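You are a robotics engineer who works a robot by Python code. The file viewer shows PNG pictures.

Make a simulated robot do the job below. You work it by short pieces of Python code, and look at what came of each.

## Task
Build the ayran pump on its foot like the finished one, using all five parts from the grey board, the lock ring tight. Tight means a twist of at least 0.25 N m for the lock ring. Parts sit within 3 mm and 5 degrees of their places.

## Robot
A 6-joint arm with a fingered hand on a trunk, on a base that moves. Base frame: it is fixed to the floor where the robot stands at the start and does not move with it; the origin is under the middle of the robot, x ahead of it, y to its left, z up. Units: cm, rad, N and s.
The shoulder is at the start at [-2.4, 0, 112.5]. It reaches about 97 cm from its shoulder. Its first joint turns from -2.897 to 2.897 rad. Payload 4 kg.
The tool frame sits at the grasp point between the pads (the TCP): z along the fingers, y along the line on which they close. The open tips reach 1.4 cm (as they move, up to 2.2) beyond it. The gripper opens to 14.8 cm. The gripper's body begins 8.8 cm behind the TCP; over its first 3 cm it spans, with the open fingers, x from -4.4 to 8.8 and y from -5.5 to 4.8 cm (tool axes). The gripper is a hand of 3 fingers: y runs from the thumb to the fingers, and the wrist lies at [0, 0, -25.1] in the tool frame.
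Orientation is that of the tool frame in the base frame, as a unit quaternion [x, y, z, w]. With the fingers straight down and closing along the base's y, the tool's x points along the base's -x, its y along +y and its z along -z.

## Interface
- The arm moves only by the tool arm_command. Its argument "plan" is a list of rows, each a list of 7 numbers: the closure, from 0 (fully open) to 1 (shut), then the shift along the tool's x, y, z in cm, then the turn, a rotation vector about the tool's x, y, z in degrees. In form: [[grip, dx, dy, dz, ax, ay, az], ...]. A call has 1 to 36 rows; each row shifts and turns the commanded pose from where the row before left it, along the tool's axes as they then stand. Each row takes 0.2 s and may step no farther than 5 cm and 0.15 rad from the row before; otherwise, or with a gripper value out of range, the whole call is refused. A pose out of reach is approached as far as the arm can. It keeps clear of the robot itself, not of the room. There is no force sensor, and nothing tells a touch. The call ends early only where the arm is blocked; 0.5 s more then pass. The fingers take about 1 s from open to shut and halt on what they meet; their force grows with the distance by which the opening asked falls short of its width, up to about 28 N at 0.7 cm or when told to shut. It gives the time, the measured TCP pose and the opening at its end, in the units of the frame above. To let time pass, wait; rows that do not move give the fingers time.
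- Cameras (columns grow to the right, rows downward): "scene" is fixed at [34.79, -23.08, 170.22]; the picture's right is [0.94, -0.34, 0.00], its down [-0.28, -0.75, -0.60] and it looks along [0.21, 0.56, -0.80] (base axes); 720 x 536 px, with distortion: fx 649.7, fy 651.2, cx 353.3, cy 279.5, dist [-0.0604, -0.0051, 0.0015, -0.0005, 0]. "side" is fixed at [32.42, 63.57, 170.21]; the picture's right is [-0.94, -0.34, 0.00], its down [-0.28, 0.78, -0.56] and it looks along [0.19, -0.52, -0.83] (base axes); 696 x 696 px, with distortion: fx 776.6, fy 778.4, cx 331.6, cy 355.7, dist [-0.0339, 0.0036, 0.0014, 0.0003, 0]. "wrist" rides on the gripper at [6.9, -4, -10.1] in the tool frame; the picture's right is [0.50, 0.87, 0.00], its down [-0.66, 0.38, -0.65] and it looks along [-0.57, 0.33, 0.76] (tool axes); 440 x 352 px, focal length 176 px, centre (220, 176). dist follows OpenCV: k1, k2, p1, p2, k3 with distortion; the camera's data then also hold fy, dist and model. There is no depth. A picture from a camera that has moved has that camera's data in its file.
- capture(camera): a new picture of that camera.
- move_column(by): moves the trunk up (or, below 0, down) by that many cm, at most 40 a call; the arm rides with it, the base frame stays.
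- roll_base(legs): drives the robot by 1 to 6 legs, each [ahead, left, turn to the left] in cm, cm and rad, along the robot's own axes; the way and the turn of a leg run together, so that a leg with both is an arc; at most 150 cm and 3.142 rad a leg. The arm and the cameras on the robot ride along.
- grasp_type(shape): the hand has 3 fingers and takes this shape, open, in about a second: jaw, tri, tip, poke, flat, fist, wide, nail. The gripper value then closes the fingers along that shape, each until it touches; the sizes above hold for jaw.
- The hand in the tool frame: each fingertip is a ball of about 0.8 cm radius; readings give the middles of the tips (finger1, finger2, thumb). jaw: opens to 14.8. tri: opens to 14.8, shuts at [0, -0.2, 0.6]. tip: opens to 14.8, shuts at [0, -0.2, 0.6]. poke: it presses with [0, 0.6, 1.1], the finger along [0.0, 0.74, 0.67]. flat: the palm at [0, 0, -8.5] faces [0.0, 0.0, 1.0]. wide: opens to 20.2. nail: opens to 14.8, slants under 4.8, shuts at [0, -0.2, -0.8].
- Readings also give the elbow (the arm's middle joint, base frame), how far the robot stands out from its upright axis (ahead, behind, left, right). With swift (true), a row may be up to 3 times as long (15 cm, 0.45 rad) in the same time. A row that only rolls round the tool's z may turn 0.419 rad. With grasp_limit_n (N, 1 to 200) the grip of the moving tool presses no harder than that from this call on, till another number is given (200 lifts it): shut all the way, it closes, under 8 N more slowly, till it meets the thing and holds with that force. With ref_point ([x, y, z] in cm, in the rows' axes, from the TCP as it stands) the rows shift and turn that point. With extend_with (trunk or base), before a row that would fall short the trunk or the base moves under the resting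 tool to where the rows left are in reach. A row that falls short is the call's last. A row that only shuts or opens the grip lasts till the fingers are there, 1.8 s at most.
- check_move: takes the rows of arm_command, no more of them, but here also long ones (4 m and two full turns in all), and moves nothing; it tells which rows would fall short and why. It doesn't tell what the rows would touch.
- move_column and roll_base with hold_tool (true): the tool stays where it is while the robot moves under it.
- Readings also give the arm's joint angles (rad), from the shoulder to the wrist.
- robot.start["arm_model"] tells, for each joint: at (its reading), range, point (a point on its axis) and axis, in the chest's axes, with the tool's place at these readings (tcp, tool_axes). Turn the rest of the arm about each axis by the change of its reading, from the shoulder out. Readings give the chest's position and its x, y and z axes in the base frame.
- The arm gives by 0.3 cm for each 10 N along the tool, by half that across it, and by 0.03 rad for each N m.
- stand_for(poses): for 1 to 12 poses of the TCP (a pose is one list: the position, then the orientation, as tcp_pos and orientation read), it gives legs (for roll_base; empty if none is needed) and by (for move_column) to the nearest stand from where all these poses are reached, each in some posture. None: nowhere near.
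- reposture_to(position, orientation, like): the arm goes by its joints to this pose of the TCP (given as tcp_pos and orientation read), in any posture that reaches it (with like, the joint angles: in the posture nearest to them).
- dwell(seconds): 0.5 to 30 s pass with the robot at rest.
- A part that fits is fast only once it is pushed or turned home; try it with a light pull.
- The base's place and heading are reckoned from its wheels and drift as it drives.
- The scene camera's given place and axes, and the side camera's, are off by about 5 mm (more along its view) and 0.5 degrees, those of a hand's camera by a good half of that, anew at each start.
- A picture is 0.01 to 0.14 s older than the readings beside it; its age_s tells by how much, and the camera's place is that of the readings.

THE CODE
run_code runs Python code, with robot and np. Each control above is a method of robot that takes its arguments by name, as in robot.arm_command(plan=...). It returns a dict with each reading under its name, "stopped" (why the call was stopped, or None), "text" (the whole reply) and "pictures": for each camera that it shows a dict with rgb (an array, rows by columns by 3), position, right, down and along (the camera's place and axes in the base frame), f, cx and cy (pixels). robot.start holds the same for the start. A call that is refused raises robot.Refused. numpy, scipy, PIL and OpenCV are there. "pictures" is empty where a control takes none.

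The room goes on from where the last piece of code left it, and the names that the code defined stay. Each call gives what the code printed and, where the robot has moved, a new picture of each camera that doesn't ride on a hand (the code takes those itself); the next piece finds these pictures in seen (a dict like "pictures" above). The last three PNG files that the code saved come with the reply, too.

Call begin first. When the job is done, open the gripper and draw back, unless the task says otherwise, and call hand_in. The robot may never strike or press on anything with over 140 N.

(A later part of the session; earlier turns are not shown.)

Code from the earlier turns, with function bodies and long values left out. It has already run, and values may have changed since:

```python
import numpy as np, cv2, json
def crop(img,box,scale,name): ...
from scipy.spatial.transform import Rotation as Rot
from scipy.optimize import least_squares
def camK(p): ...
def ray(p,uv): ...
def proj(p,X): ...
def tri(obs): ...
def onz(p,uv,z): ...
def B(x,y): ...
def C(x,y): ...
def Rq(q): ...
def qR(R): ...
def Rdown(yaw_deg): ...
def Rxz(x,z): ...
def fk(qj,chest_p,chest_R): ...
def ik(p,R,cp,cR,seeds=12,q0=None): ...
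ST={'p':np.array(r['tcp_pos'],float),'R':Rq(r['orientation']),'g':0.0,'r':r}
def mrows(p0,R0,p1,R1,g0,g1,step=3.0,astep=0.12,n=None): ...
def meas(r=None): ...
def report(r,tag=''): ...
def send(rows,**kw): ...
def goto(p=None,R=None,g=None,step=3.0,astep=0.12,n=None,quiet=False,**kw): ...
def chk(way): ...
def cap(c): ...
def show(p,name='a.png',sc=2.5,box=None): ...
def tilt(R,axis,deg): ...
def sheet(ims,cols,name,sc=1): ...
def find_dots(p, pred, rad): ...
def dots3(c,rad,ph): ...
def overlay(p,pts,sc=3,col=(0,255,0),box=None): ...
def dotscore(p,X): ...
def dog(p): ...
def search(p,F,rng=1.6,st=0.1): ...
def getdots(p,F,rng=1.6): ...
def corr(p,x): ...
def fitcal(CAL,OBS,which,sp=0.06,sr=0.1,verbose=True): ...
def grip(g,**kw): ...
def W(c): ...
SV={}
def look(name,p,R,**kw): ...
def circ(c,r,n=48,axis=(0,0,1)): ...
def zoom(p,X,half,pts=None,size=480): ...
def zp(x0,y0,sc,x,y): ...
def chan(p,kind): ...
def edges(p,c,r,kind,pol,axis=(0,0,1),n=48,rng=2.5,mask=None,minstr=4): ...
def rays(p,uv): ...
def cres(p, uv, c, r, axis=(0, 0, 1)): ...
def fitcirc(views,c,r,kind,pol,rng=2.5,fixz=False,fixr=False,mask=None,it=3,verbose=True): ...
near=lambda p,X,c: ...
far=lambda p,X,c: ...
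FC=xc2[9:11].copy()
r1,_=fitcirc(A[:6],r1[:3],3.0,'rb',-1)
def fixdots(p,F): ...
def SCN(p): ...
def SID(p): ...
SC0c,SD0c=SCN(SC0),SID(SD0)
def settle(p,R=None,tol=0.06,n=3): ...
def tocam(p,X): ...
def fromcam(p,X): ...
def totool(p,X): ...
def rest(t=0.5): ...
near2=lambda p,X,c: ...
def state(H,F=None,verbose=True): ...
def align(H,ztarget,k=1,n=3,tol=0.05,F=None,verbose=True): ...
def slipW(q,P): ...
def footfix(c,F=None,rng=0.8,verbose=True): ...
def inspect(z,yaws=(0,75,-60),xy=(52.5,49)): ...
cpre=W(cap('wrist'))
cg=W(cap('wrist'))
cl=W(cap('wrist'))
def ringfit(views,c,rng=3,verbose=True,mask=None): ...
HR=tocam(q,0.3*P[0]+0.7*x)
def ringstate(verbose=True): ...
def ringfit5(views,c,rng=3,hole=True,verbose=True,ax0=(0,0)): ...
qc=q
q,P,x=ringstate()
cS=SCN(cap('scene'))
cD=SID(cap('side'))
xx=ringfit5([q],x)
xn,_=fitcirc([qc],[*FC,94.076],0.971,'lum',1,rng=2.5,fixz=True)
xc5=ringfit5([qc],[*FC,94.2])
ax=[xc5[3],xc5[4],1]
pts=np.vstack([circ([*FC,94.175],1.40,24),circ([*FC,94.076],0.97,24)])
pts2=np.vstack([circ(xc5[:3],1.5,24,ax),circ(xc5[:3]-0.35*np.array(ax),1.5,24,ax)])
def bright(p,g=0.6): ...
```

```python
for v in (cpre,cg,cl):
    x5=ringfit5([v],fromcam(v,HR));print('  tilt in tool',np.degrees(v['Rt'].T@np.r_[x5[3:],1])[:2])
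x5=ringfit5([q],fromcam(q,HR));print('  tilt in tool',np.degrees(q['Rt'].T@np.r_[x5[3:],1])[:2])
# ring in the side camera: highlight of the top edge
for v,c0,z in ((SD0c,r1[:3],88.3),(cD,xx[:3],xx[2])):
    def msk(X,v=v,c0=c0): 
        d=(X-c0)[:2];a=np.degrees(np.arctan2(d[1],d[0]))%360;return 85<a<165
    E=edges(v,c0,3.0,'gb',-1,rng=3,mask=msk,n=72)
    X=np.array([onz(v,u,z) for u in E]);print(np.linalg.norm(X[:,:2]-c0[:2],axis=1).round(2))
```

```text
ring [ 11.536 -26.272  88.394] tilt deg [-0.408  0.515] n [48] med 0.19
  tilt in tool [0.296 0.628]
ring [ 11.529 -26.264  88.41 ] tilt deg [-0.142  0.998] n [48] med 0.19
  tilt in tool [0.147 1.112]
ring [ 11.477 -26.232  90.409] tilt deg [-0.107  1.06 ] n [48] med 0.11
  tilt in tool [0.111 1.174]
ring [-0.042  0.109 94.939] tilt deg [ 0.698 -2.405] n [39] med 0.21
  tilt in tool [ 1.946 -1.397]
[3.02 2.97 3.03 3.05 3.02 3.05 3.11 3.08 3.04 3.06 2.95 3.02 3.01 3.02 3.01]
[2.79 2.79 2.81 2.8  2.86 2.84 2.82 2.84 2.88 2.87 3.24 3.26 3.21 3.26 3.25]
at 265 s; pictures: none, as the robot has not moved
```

```python
HR=tocam(q,x5[:3]);
n_=np.array([np.radians(1.4),np.radians(-2.5),1]);rv=np.cross(n_/np.linalg.norm(n_),[0,0,1])
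Rr=Rot.from_rotvec(rv).as_matrix()@Rdown(70)
def ringstate5():
    rest();c=W(cap('wrist'));q,xf=footfix(c,verbose=False);P=fromcam(q,HR);x=ringfit5([q],P,verbose=False)
    print('cmd',ST['p'],'read',ST['r']['tcp_pos'],'held',np.r_[P[:2]-FC,P[2]],'seen',np.r_[x[:2]-FC,x[2]],'tilt',np.degrees(x[3:]).round(1))
    return q,P,x
goto(ST['p']+[0,0.1,0],Rr,quiet=True)
q,P,x=ringstate5();t0=x[3:].copy()
TG=FC+[-0.03,0.19]
for z in (94.7,94.5,94.35,94.2,94.05,93.9,93.6):
    e=TG-P[:2]
    goto([ST['p'][0]+0.7*e[0],ST['p'][1]+0.7*e[1],z],step=0.3,quiet=True)
    q,P,x=ringstate5()
    if x[2]-z>0.22 or np.degrees(np.linalg.norm(x[3:]-t0))>1.2: break
cS=SCN(cap('scene'))
sheet([zoom(bright(v),x[:3]-[0,0,0.5],4,None,560) for v in (q,cS)],2,'a.png')
```

```text
cmd [53.09  49.586 95.   ] read [53.33, 49.49, 94.9] held [-0.001  0.239 94.956] seen [-0.     0.205 95.032] tilt [-0.6  0.6]
cmd [53.07  49.551 94.7  ] read [53.29, 49.44, 94.58] held [-0.007  0.157 94.632] seen [ 0.035  0.081 94.671] tilt [ 0.9 -0.1]
at 267 s; pictures: scene, side, a.png
```

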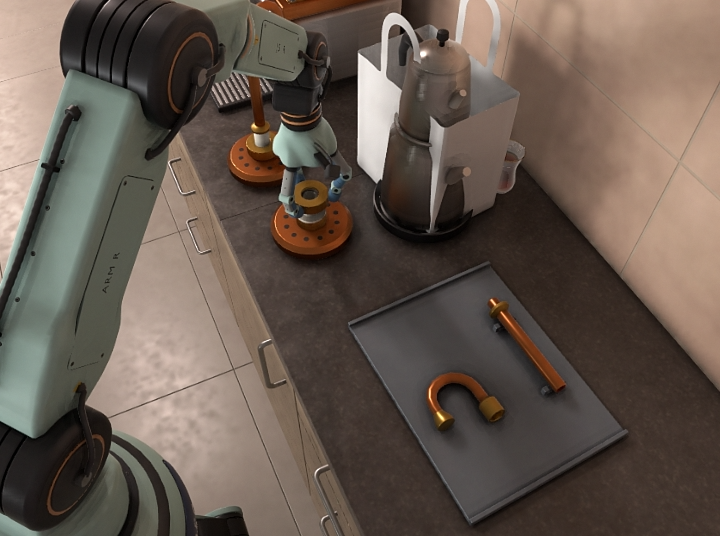

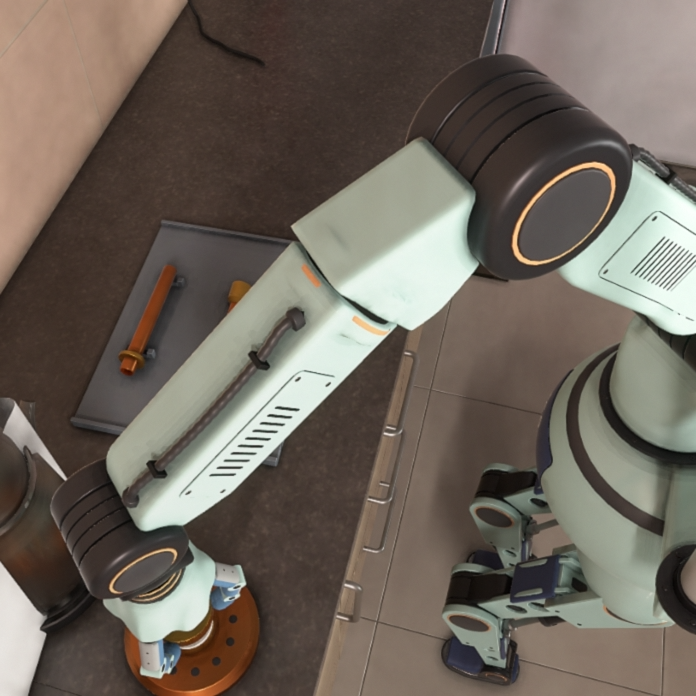

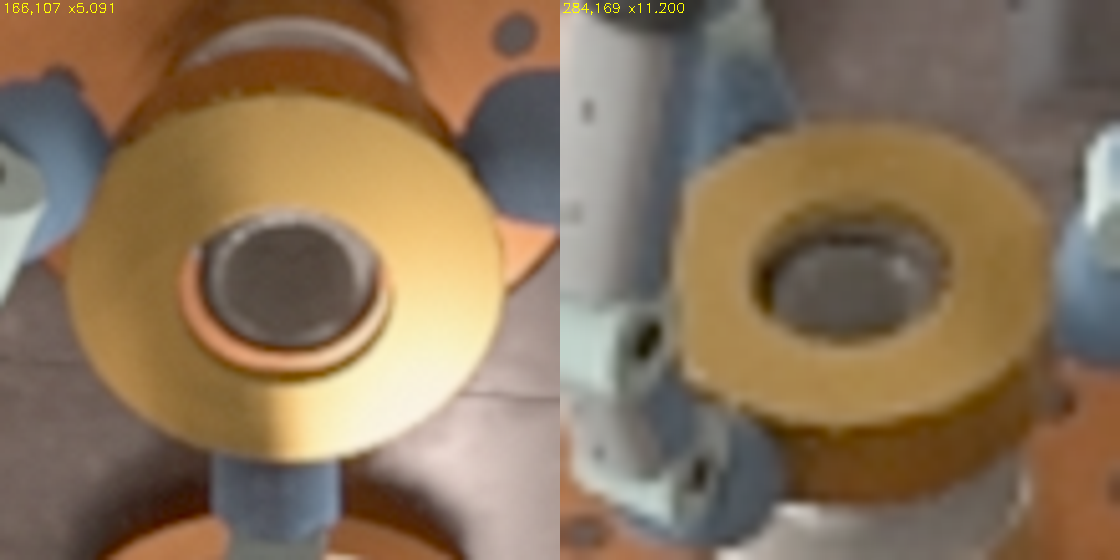

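```python
ims=[]
for z in (94.5,94.35,94.2,94.05,93.9,93.6):
    e=TG-P[:2]
    goto([ST['p'][0]+0.7*e[0],ST['p'][1]+0.7*e[1],z],step=0.3,quiet=True)
    q,P,x=ringstate5();ims.append(zoom(bright(q),P,4,None,480))
    if x[2]-z>0.25 or np.degrees(np.linalg.norm(x[3:]))>2.8: break
sheet(ims,3,'a.png')
```

```text
cmd [53.054 49.575 94.5  ] read [53.27, 49.49, 94.52] held [-0.102  0.198 94.461] seen [-0.065  0.115 94.502] tilt [ 0.4 -0.3]
cmd [53.104 49.569 94.35 ] read [53.4, 49.5, 94.29] held [ 0.01   0.171 94.33 ] seen [ 0.041  0.071 94.393] tilt [0.  0.1]
cmd [53.076 49.582 94.2  ] read [53.34, 49.42, 94.04] held [ 0.01   0.159 94.195] seen [ 0.039  0.069 94.254] tilt [ 0.1 -0. ]
cmd [53.047 49.604 94.05 ] read [53.19, 49.61, 94.05] held [-0.083  0.211 94.013] seen [-0.04   0.117 94.079] tilt [0.6 0. ]
cmd [53.085 49.589 93.9  ] read [53.35, 49.48, 93.86] held [-0.082  0.205 93.883] seen [-0.111  0.111 93.977] tilt [-1.2  0.4]
cmd [53.121 49.579 93.6  ] read [53.34, 49.56, 93.78] held [ 0.035  0.187 93.551] seen [ 0.005  0.056 93.723] tilt [-0.7  0.9]
at 273 s; pictures: scene, side, a.png
```

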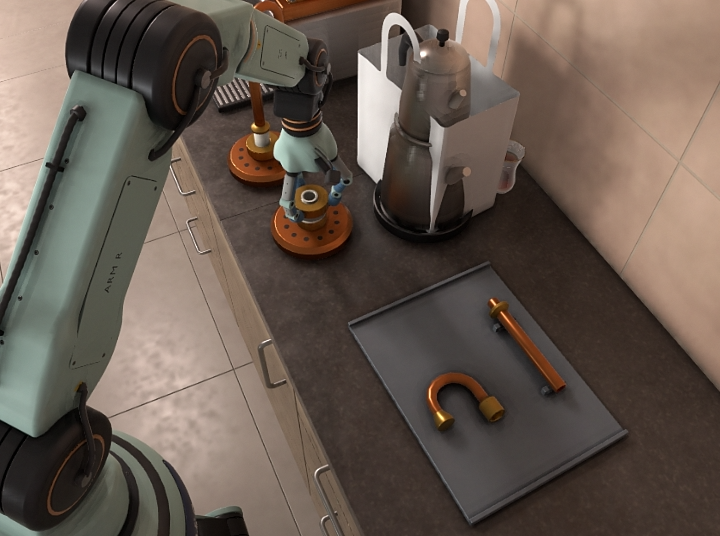

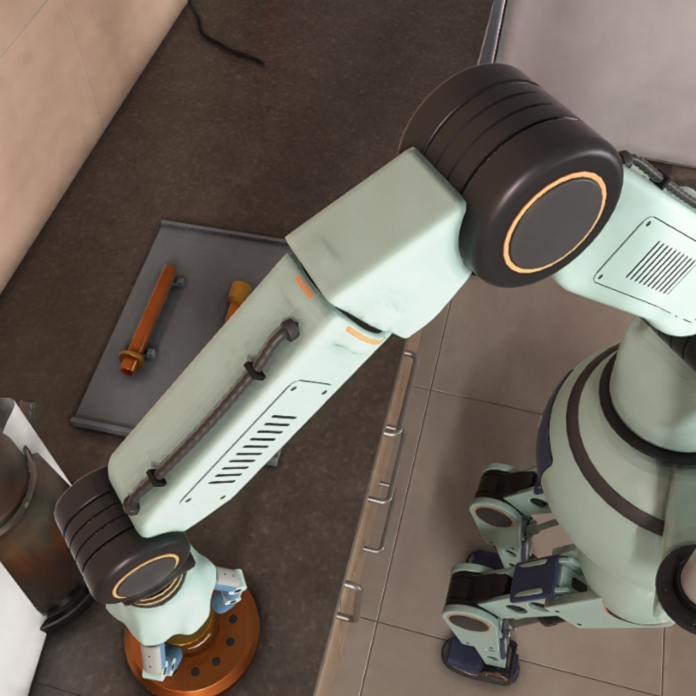

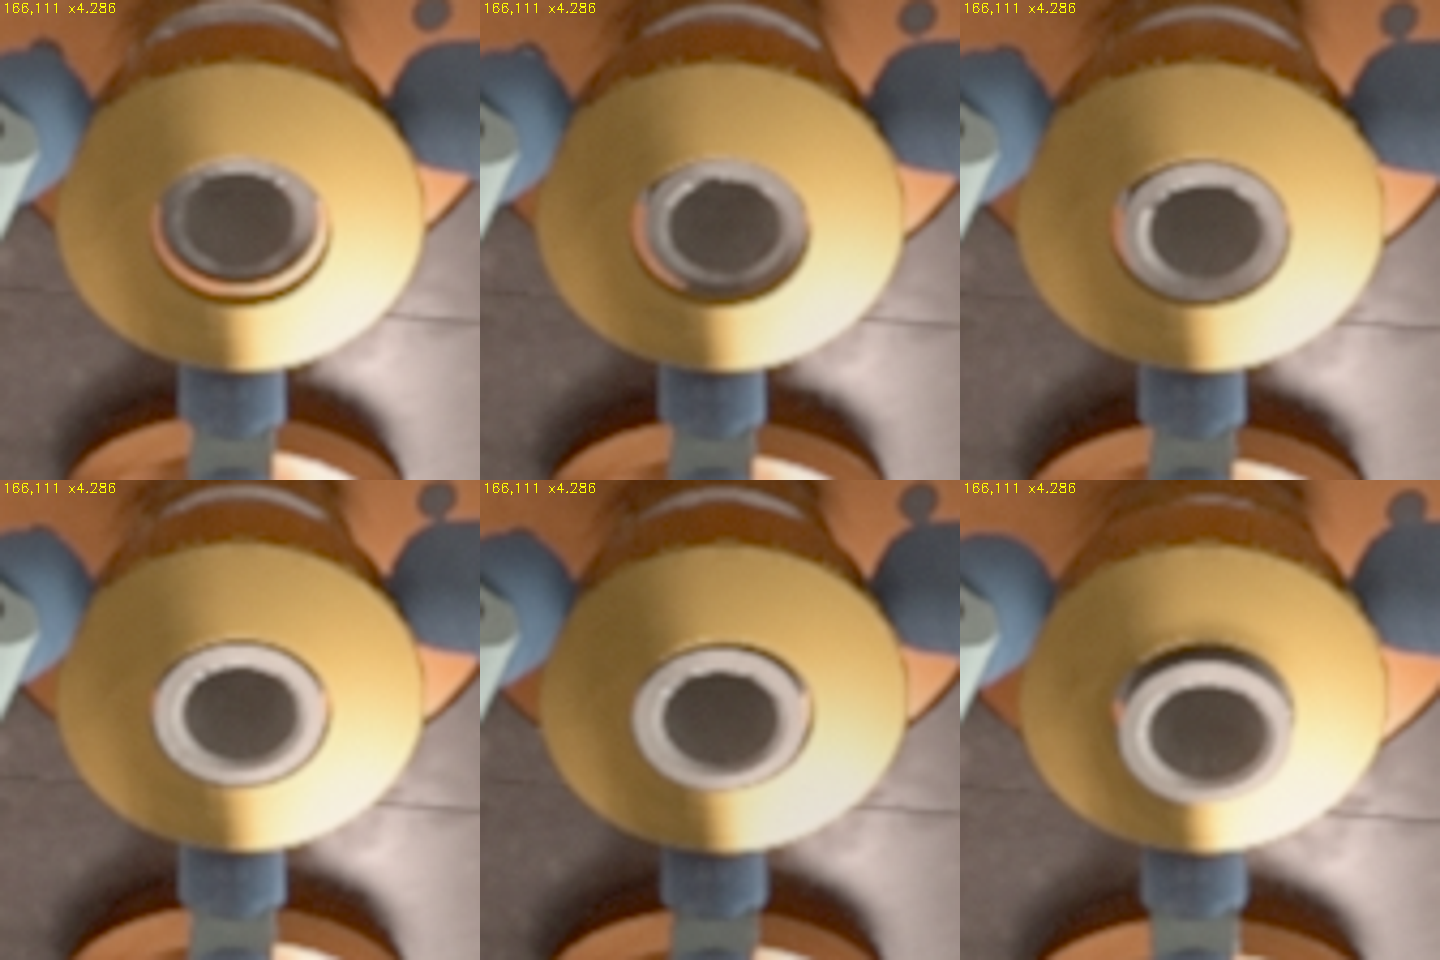

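```python
ims=[];TG=FC+[-0.04,0.16]
for z in (93.1,92.6,92.3,92.1,91.9,91.7,91.5,91.3,91.1,90.9):
    e=TG-P[:2]
    goto([ST['p'][0]+0.5*e[0],ST['p'][1]+0.5*e[1],z],step=0.25,quiet=True)
    q,P,x=ringstate5();ims.append(zoom(bright(q),P,5,None,400))
    if x[2]-z>0.3 or np.degrees(np.linalg.norm(x[3:]))>3.2: break
sheet(ims,4,'a.png')
```

```text
cmd [53.084 49.565 93.1  ] read [53.26, 49.52, 92.92] held [-0.024  0.208 93.08 ] seen [-0.041  0.074 93.258] tilt [-0.3  1. ]
cmd [53.076 49.541 92.6  ] read [53.22, 49.65, 92.57] held [-0.049  0.239 92.555] seen [-0.043  0.106 92.712] tilt [0.1 0.6]
cmd [53.08  49.502 92.3  ] read [53.26, 49.53, 92.36] held [-0.046  0.244 92.286] seen [-0.046  0.161 92.35 ] tilt [ 1.2 -1.2]
cmd [53.084 49.46  92.1  ] read [53.24, 49.31, 92.01] held [-0.073  0.154 92.052] seen [-0.07   0.09  92.082] tilt [ 0.3 -1.6]
cmd [53.1   49.463 91.9  ] read [53.4, 49.52, 91.98] held [-0.066  0.161 91.872] seen [-0.064  0.102 91.873] tilt [ 0.9 -2.3]
cmd [53.113 49.462 91.7  ] read [53.27, 49.5, 91.61] held [-0.065  0.165 91.644] seen [-0.066  0.078 91.67 ] tilt [ 0.8 -1.7]
cmd [53.126 49.46  91.5  ] read [53.39, 49.38, 91.29] held [-0.019  0.159 91.416] seen [-0.035  0.059 91.464] tilt [0.3 0.6]
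cmd [53.115 49.46  91.3  ] read [53.32, 49.51, 91.19] held [-0.047  0.169 91.25 ] seen [-0.046  0.086 91.369] tilt [2.2 1.5]
cmd [53.119 49.456 91.1  ] read [53.31, 49.56, 91.16] held [-0.064  0.206 91.199] seen [-0.037  0.071 91.392] tilt [1.8 1.8]
cmd [53.131 49.433 90.9  ] read [53.34, 49.56, 91.13] held [-0.037  0.201 91.172] seen [-0.039  0.053 91.4  ] tilt [1.7 2.4]
at 285 s; pictures: scene, side, a.png
```

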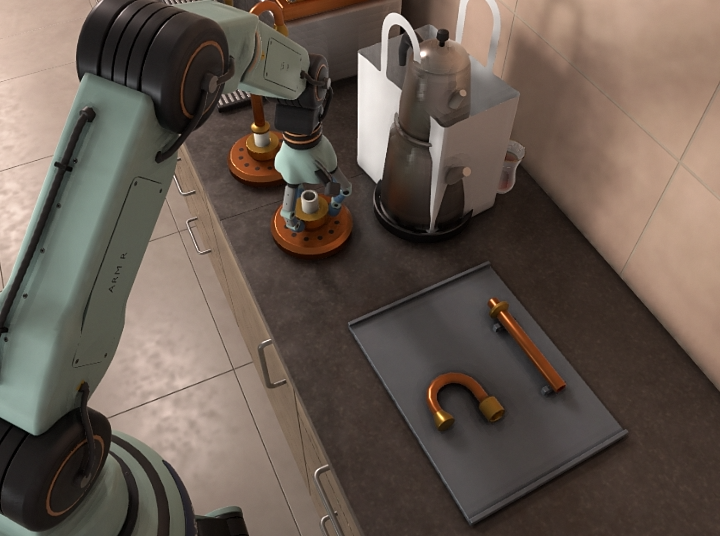

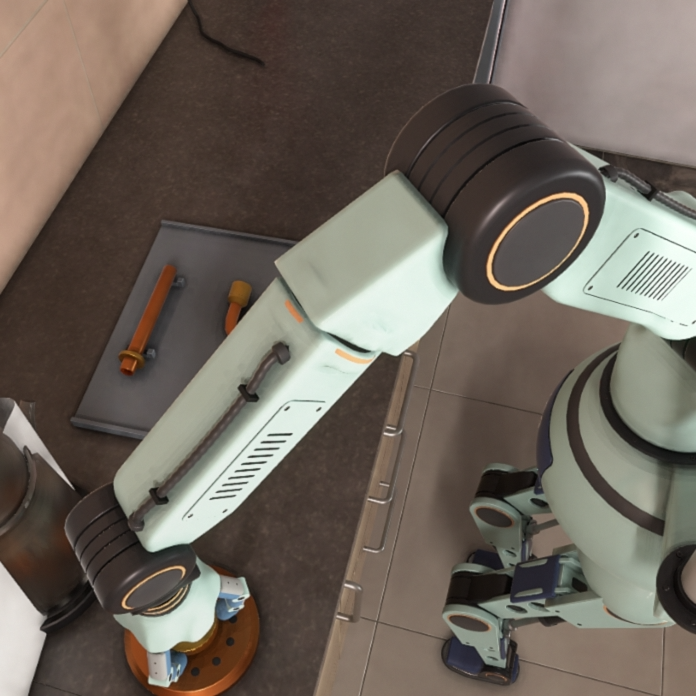

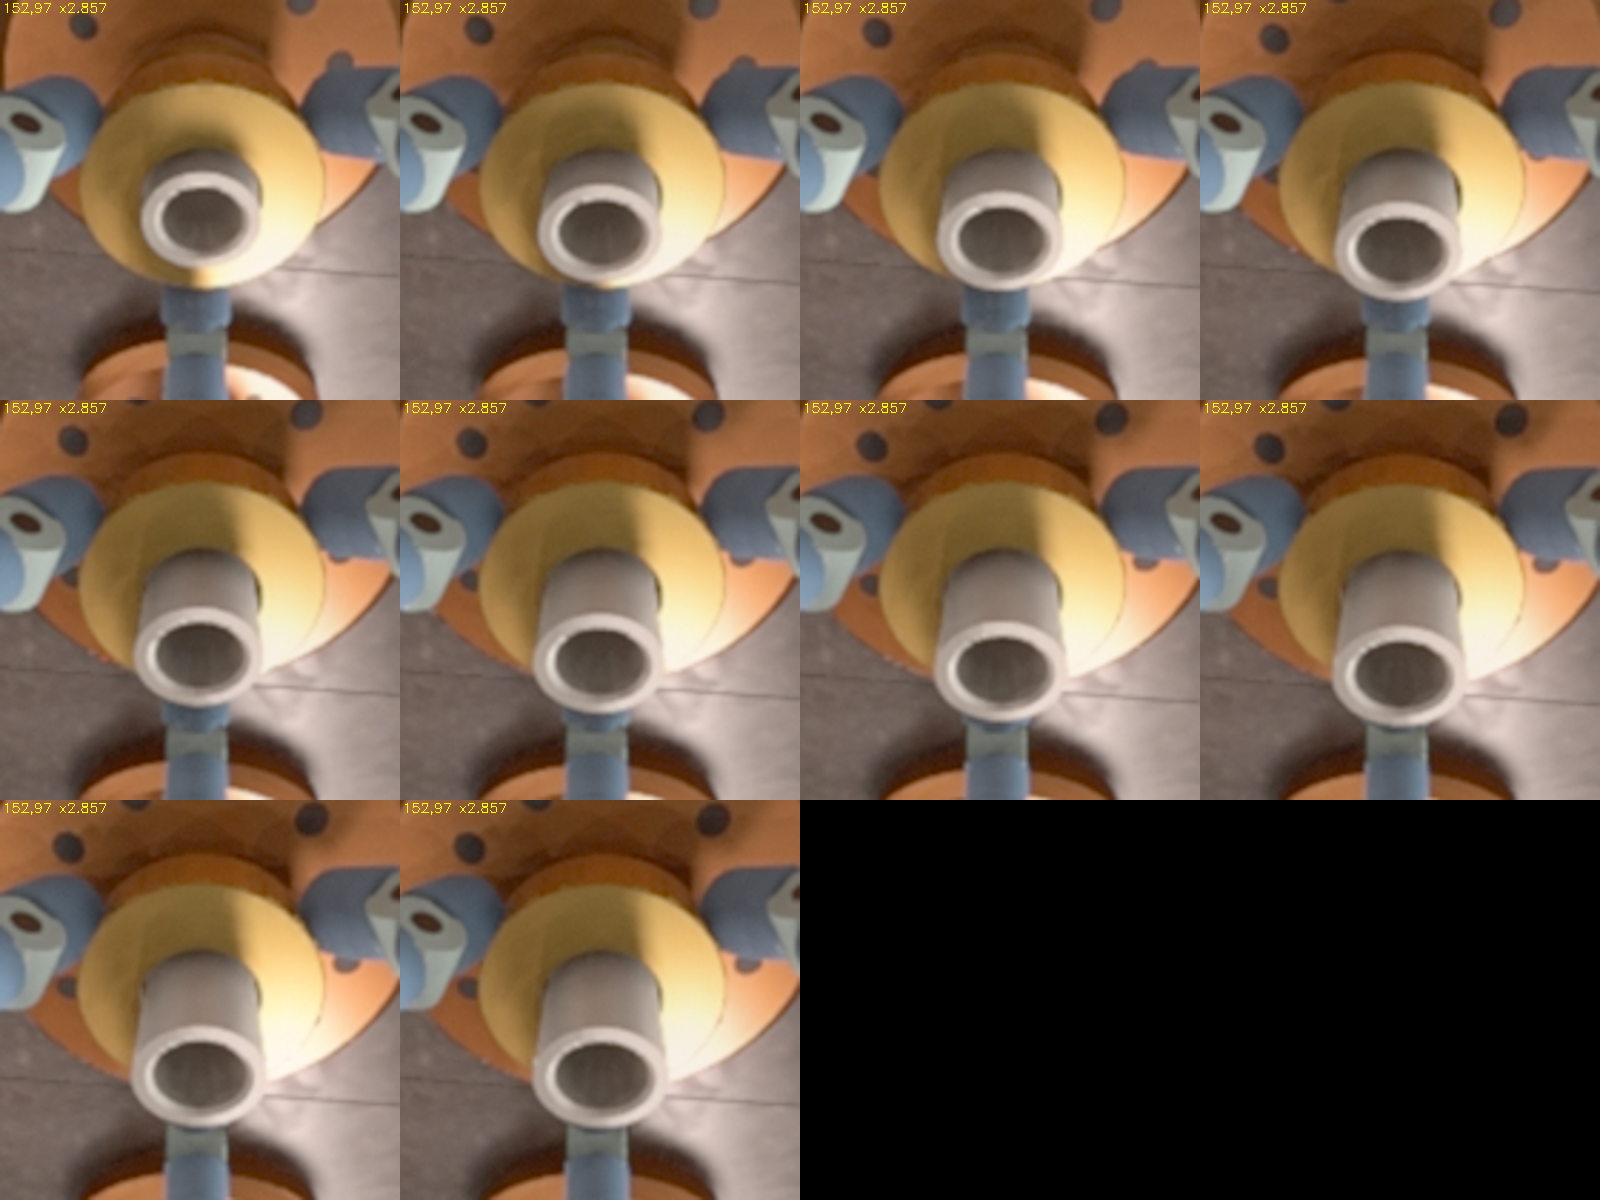

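```python
goto(ST['p']+[0,0,0.3],quiet=True)
grip(0.45);rest()
goto([FC[0],FC[1],93.0],Rdown(70),step=0.8,quiet=True)
goto([FC[0],FC[1],97.0],quiet=True)
def ringmeas(vs,z=91.3):
    x=np.r_[FC,z,0,0,r1[3]]
    for it in range(4):
        ax=[x[3],x[4],1]
        def mk(p):
            def m(X):
                d=(X-x[:3])[:2];d=d/np.linalg.norm(d);t=(p['position']-x[:3])[:2];t=t/np.linalg.norm(t);return d@t>-0.75
            return m
        E=[edges(p,x[:3],x[5],'gb',-1,axis=ax,rng=2.5 if it<2 else 1.5,mask=mk(p),n=72) for p in vs]
        f=lambda y:np.concatenate([cres(p,e,y[:3],y[5],[y[3],y[4],1]) for p,e in zip(vs,E)])
        rr=least_squares(f,x+1e-3,loss='soft_l1',f_scale=0.3);x=rr.x
    print('ring',np.r_[x[:2]-FC,x[2]],'r',x[5].round(3),'tilt',np.degrees(x[3:5]).round(1),'n',[len(e) for e in E],'med',np.median(np.abs(rr.fun)).round(2));return x
vs=inspect(98,(75,0,-60))
x=ringmeas(vs);VS0=vs
xt,_=fitcirc(vs,[*FC,94.2],1.415,'b',-1,rng=2.5,mask=far)
sheet([zoom(v,[*FC,92],5,circ(x[:3],x[5],24,[x[3],x[4],1]),560) for v in vs],3,'a.png')
```

```text
foot seen at shift [ 0.164 -0.013  0.078] turn deg 0.04 n 9 rms px 0.17
foot seen at shift [ 0.009 -0.081  0.06 ] turn deg -0.05 n 9 rms px 0.11
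foot seen at shift [0.02  0.055 0.057] turn deg 0.04 n 9 rms px 0.09
ring [-0.004  0.023 91.365] r 3.044 tilt [-0.2  1.1] n [53, 55, 54] med 0.2
[53.031 49.493 94.241  1.394] n [21, 24, 24] med 0.1
at 295 s; pictures: scene, side, a.png
```

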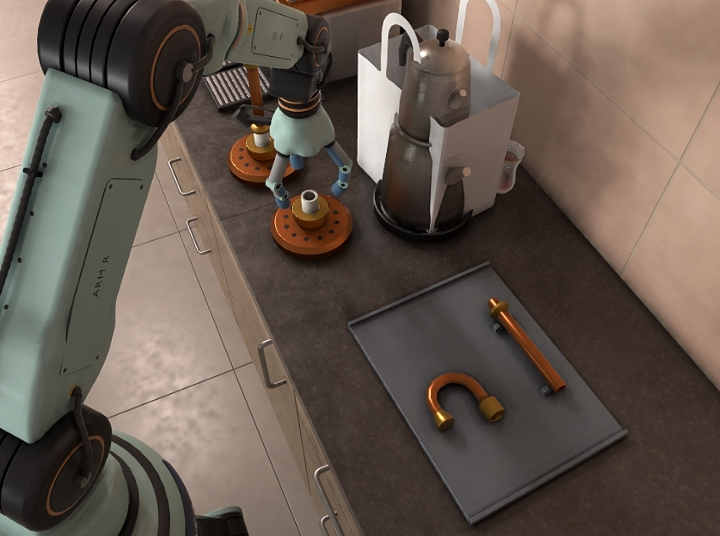

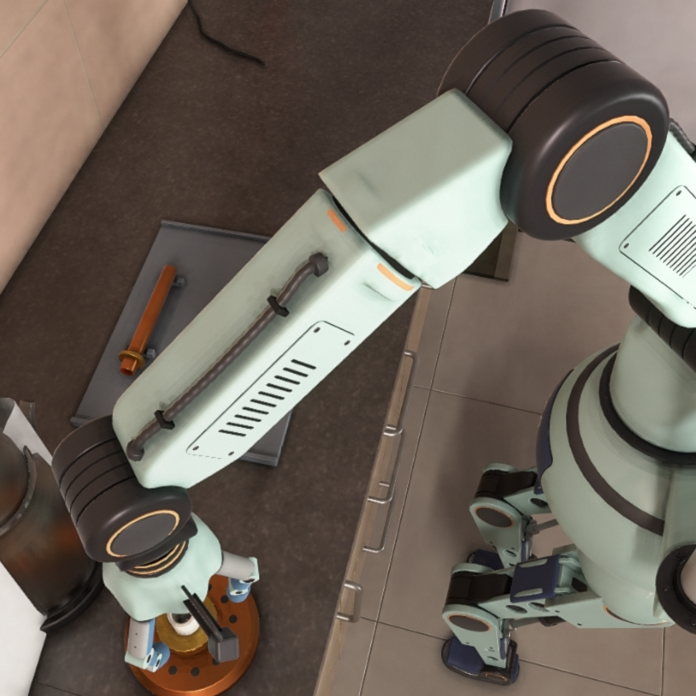

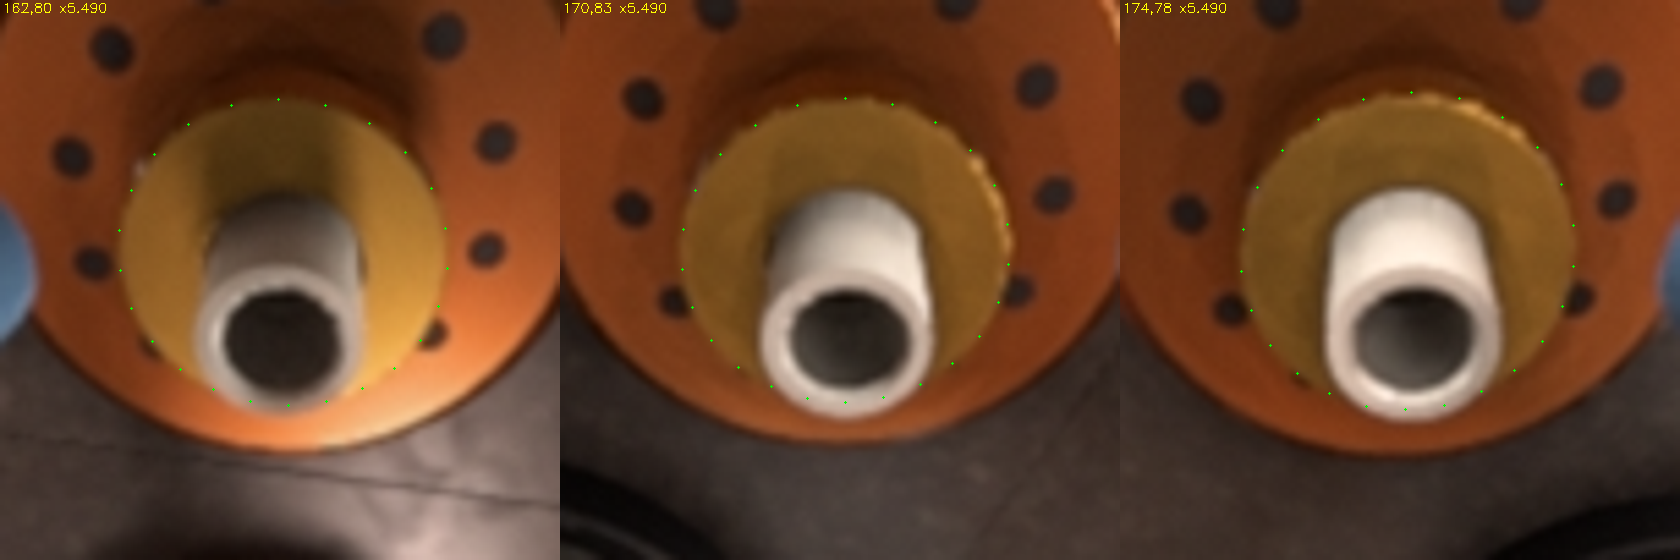

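```python
CX=FC+[-0.07,0.02]
def yawof(R): return np.degrees(np.arctan2(-R[1,0],-R[0,0]))
LOG=[]
def tstate(tag=''):
    rest();c=W(cap('wrist'));q,xf=footfix(c,verbose=False)
    K,d,Rc,pc=camK(c);Rt=Rc.T@RCT
    yc=yawof(ST['R']);wrap=lambda a:(a+180)%360-180
    lag_read=wrap(yawof(Rq(ST['r']['orientation']))-yc);lag_cam=wrap(yawof(Rt)-np.degrees(xf[3])-yc)
    tcp=q['position']-Rt@PCT
    print(tag,'yaw %.0f'%yc,'cmd z %.2f'%ST['p'][2],'tcp',np.r_[tcp[:2]-FC,tcp[2]].round(2),'lag read %.2f'%lag_read,'lag vs foot %.2f'%lag_cam,'footturn %.2f'%np.degrees(xf[3]),'w',ST['r']['width'])
    LOG.append(q);return q,lag_read,lag_cam,np.degrees(xf[3])
# mount (tool->camera), from the views' data
Rs=[];Ps=[]
for c in SV['insp']+SV['a']+SV['imp']:
    K,d,Rc,pc=camK(W(c));Rs.append(Rc@c['Rt']);Ps.append(c['Rt'].T@(pc-c['tcp']))
RCT=Rot.from_matrix(Rs).mean().as_matrix();PCT=np.mean(Ps,0);print(PCT,np.std(Ps,0))
goto([CX[0],CX[1],97],Rdown(80),quiet=True);grip(0.45)
goto([CX[0],CX[1],91.2],step=1.5,quiet=True)
tstate('open')
grip(1.0,grasp_limit_n=7.5);tstate('shut');print(ST['r']['fingertips'])
goto(ST['p']+[0,0,-0.12],quiet=True);tstate('press')
ims=[]
for y in range(65,-101,-15):
    goto(ST['p']+[0,0,-0.008],Rdown(y),astep=0.09,quiet=True)
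    q,lr,lc,ft=tstate();ims.append(zoom(bright(q,0.8),[*FC,91],5.5,None,400))
    if abs(lr)>1.2 or abs(ft)>1.0: break
sheet(ims,4,'a.png')
```

```text
[  6.747  -3.856 -10.08 ] [0.08  0.108 0.083]
open yaw 80 cmd z 91.20 tcp [-0.02  0.16 91.1 ] lag read 0.02 lag vs foot -0.02 footturn -0.04 w 8.16
shut yaw 80 cmd z 91.20 tcp [ 0.01  0.16 91.1 ] lag read 0.02 lag vs foot -0.18 footturn 0.09 w 5.51
[[3.06, 1.84, 0.62], [-3.0, 1.89, 0.6], [0.04, -3.47, 0.61]]
press yaw 80 cmd z 91.08 tcp [-0.    0.13 91.07] lag read 0.02 lag vs foot -0.19 footturn 0.09 w 5.53
foot seen at shift [ 0.109 -0.066  0.044] turn deg -0.63 n 4 rms px 0.38
 yaw 65 cmd z 91.07 tcp [-0.03  0.17 90.93] lag read -0.16 lag vs foot 0.45 footturn -0.63 w 5.53
 yaw 50 cmd z 91.06 tcp [ 0.05  0.13 91.07] lag read 0.05 lag vs foot 0.16 footturn -0.08 w 5.53
foot seen at shift [ 0.017 -0.154  0.116] turn deg -0.65 n 4 rms px 0.34
 yaw 35 cmd z 91.06 tcp [ 0.05  0.16 90.93] lag read 0.02 lag vs foot 0.73 footturn -0.65 w 5.53
 yaw 20 cmd z 91.05 tcp [ 0.09  0.08 91.04] lag read 0.04 lag vs foot 0.04 footturn 0.13 w 5.49
foot seen at shift [ 0.055 -0.113  0.101] turn deg -0.52 n 4 rms px 0.4
 yaw 5 cmd z 91.04 tcp [ 0.1   0.08 90.91] lag read 0.16 lag vs foot 0.57 footturn -0.52 w 5.49
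 yaw -10 cmd z 91.03 tcp [ 0.13  0.03 91.04] lag read 0.02 lag vs foot 0.08 footturn -0.06 w 5.49
foot seen at shift [-0.047 -0.02   0.053] turn deg -0.64 n 4 rms px 0.36
 yaw -25 cmd z 91.02 tcp [ 0.2   0.04 90.91] lag read 0.18 lag vs foot 0.64 footturn -0.64 w 5.53
 yaw -40 cmd z 91.02 tcp [ 0.16 -0.04 90.97] lag read 0.12 lag vs foot -0.02 footturn 0.04 w 5.53
foot seen at shift [-0.094 -0.089  0.089] turn deg -0.61 n 4 rms px 0.38
 yaw -55 cmd z 91.01 tcp [ 0.15 -0.05 90.9 ] lag read 0.13 lag vs foot 0.56 footturn -0.61 w 5.53
 yaw -70 cmd z 91.00 tcp [ 0.07 -0.11 90.97] lag read -0.05 lag vs foot -0.03 footturn 0.06 w 5.53
foot seen at shift [-0.123 -0.007  0.192] turn deg -0.5 n 4 rms px 0.41
 yaw -85 cmd z 90.99 tcp [ 0.07 -0.13 90.88] lag read 0.11 lag vs foot 0.40 footturn -0.50 w 5.53
 yaw -100 cmd z 90.98 tcp [ 0.03 -0.13 90.92] lag read 0.02 lag vs foot -0.23 footturn 0.12 w 5.53
at 322 s; pictures: scene, side, a.png
```

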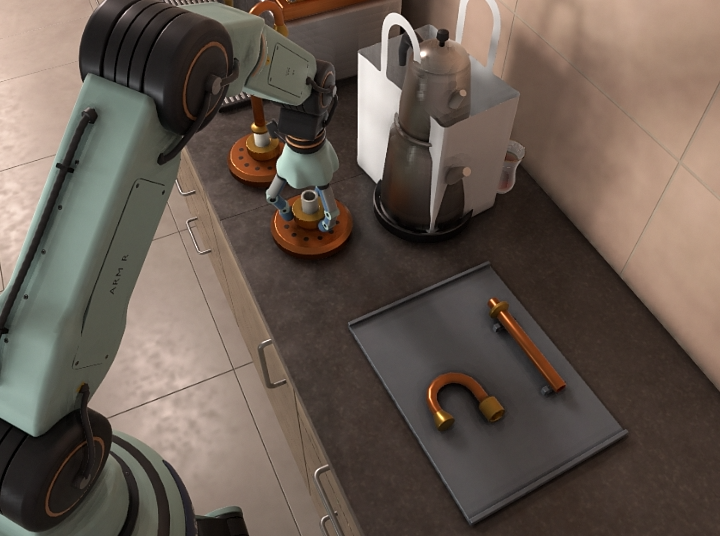

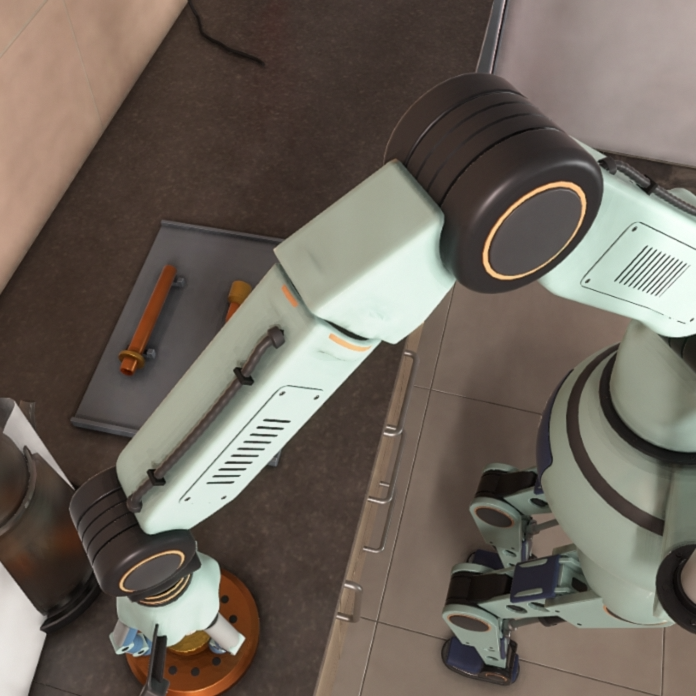

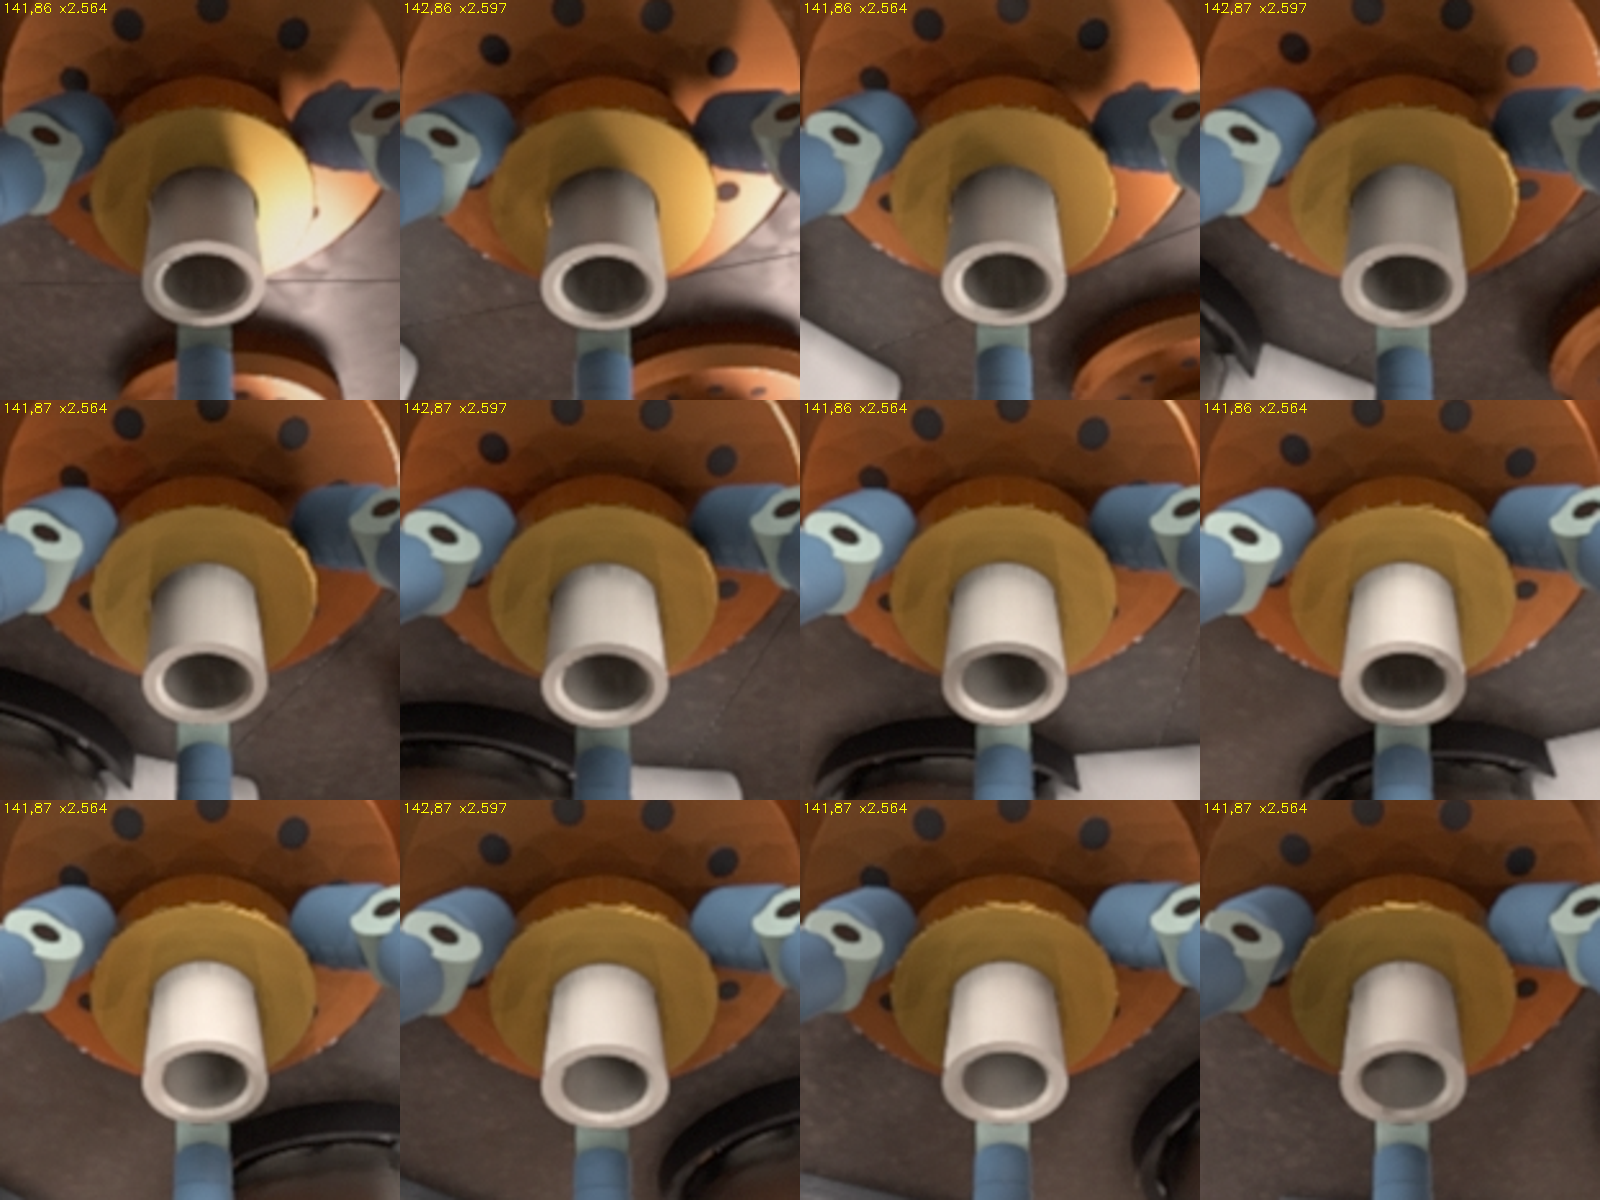

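```python
def regrip(z,y=80,measure=True,lim=7.5):
    grip(0.45);
    global VSR
    if measure:
        goto([CX[0],CX[1],97.0],step=1.5,quiet=True)
        VSR=inspect(98,(-60,0,75));x=ringmeas(VSR)
        goto([CX[0],CX[1],97],Rdown(y),quiet=True)
    else:
        goto([CX[0],CX[1],z+0.3],quiet=True);goto(None,Rdown(y),astep=0.14,quiet=True)
    goto([CX[0],CX[1],z],step=1.5,quiet=True)
    tstate('open');grip(1.0,grasp_limit_n=lim);tstate('shut')
CX=FC+[-0.12,0.0]
regrip(91.05)
goto(ST['p']+[0,0,-0.08],quiet=True)
def stroke(y0,y1,dy=10,dz=0.15/180,lim=0.8):
    ims=[];y=y0
    while y>y1:
        y-=dy;goto(ST['p']+[0,0,-dz*dy],Rdown(y),astep=0.06,quiet=True)
        q,lr,lc,ft=tstate();ims.append(zoom(bright(q,0.8),[*FC,91],5.5,None,400))
        if abs(lr)>lim or abs(ft)>1.2: break
    return ims
ims=stroke(80,-100)
sheet(ims[-4:],4,'a.png')
```

```text
foot seen at shift [-0.014 -0.029  0.103] turn deg 0.02 n 9 rms px 0.08
foot seen at shift [ 0.055 -0.046  0.069] turn deg 0.06 n 9 rms px 0.09
foot seen at shift [-0.041 -0.024 -0.016] turn deg 0.08 n 10 rms px 0.43
ring [-0.001  0.019 91.265] r 3.039 tilt [-0.9  1. ] n [52, 55, 52] med 0.2
foot seen at shift [ 0.127 -0.054  0.062] turn deg -0.09 n 7 rms px 2.42
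open yaw 80 cmd z 91.05 tcp [-0.13  0.21 91.09] lag read 0.02 lag vs foot 0.10 footturn -0.09 w 8.13
shut yaw 80 cmd z 91.05 tcp [-0.09  0.17 91.1 ] lag read 0.02 lag vs foot -0.00 footturn 0.02 w 5.51
 yaw 70 cmd z 90.96 tcp [-0.1   0.12 91.05] lag read 0.05 lag vs foot 0.21 footturn -0.17 w 5.45
foot seen at shift [-0.101 -0.073  0.101] turn deg -0.24 n 4 rms px 0.93
 yaw 60 cmd z 90.95 tcp [-0.07  0.14 90.99] lag read 0.00 lag vs foot 0.24 footturn -0.24 w 5.45
 yaw 50 cmd z 90.94 tcp [-0.06  0.12 91.07] lag read -0.20 lag vs foot 0.26 footturn -0.25 w 5.43
too few dots 2
 yaw 40 cmd z 90.94 tcp [ 0.03  0.05 91.17] lag read -0.12 lag vs foot -0.06 footturn 0.00 w 5.43
foot seen at shift [-0.019 -0.024  0.014] turn deg -0.01 n 5 rms px 1.17
 yaw 30 cmd z 90.93 tcp [-0.01  0.12 90.99] lag read 0.02 lag vs foot 0.08 footturn -0.01 w 5.43
 yaw 20 cmd z 90.92 tcp [ 0.02  0.11 91.04] lag read 0.28 lag vs foot 0.23 footturn -0.04 w 5.45
 yaw 10 cmd z 90.91 tcp [ 0.06  0.11 91.03] lag read 0.33 lag vs foot 0.46 footturn -0.23 w 5.42
foot seen at shift [-0.106  0.037  0.056] turn deg -0.03 n 5 rms px 1.19
 yaw -0 cmd z 90.90 tcp [ 0.09  0.05 90.96] lag read 0.00 lag vs foot 0.07 footturn -0.03 w 5.47
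 yaw -10 cmd z 90.89 tcp [ 0.06  0.05 91.01] lag read 0.13 lag vs foot 0.14 footturn -0.09 w 5.48
 yaw -20 cmd z 90.89 tcp [ 0.09  0.01 90.95] lag read 0.19 lag vs foot 0.21 footturn -0.14 w 5.47
foot seen at shift [-0.084 -0.066  0.021] turn deg -0.01 n 5 rms px 1.04
 yaw -30 cmd z 90.88 tcp [ 0.1  -0.   90.95] lag read -0.02 lag vs foot -0.01 footturn -0.01 w 5.51
 yaw -40 cmd z 90.87 tcp [ 0.02 -0.06 91.  ] lag read 0.12 lag vs foot 0.10 footturn 0.10 w 5.45
 yaw -50 cmd z 90.86 tcp [ 0.08 -0.05 90.95] lag read 0.10 lag vs foot 0.11 footturn -0.00 w 5.49
foot seen at shift [-0.001  0.083  0.053] turn deg 0.07 n 5 rms px 1.06
 yaw -60 cmd z 90.85 tcp [ 0.06 -0.06 90.9 ] lag read 0.25 lag vs foot 0.38 footturn 0.07 w 5.49
 yaw -70 cmd z 90.84 tcp [ 0.02 -0.07 90.94] lag read 0.52 lag vs foot 0.41 footturn 0.07 w 5.49
 yaw -80 cmd z 90.84 tcp [ 0.01 -0.07 90.93] lag read 0.46 lag vs foot 0.48 footturn -0.17 w 5.49
foot seen at shift [-0.015  0.004  0.06 ] turn deg -0.09 n 5 rms px 1.09
 yaw -90 cmd z 90.83 tcp [-0.   -0.09 90.93] lag read 0.00 lag vs foot 0.06 footturn -0.09 w 5.49
 yaw -100 cmd z 90.82 tcp [-0.02 -0.09 90.91] lag read 0.35 lag vs foot 0.36 footturn 0.09 w 5.48
at 363 s; pictures: scene, side, a.png
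```

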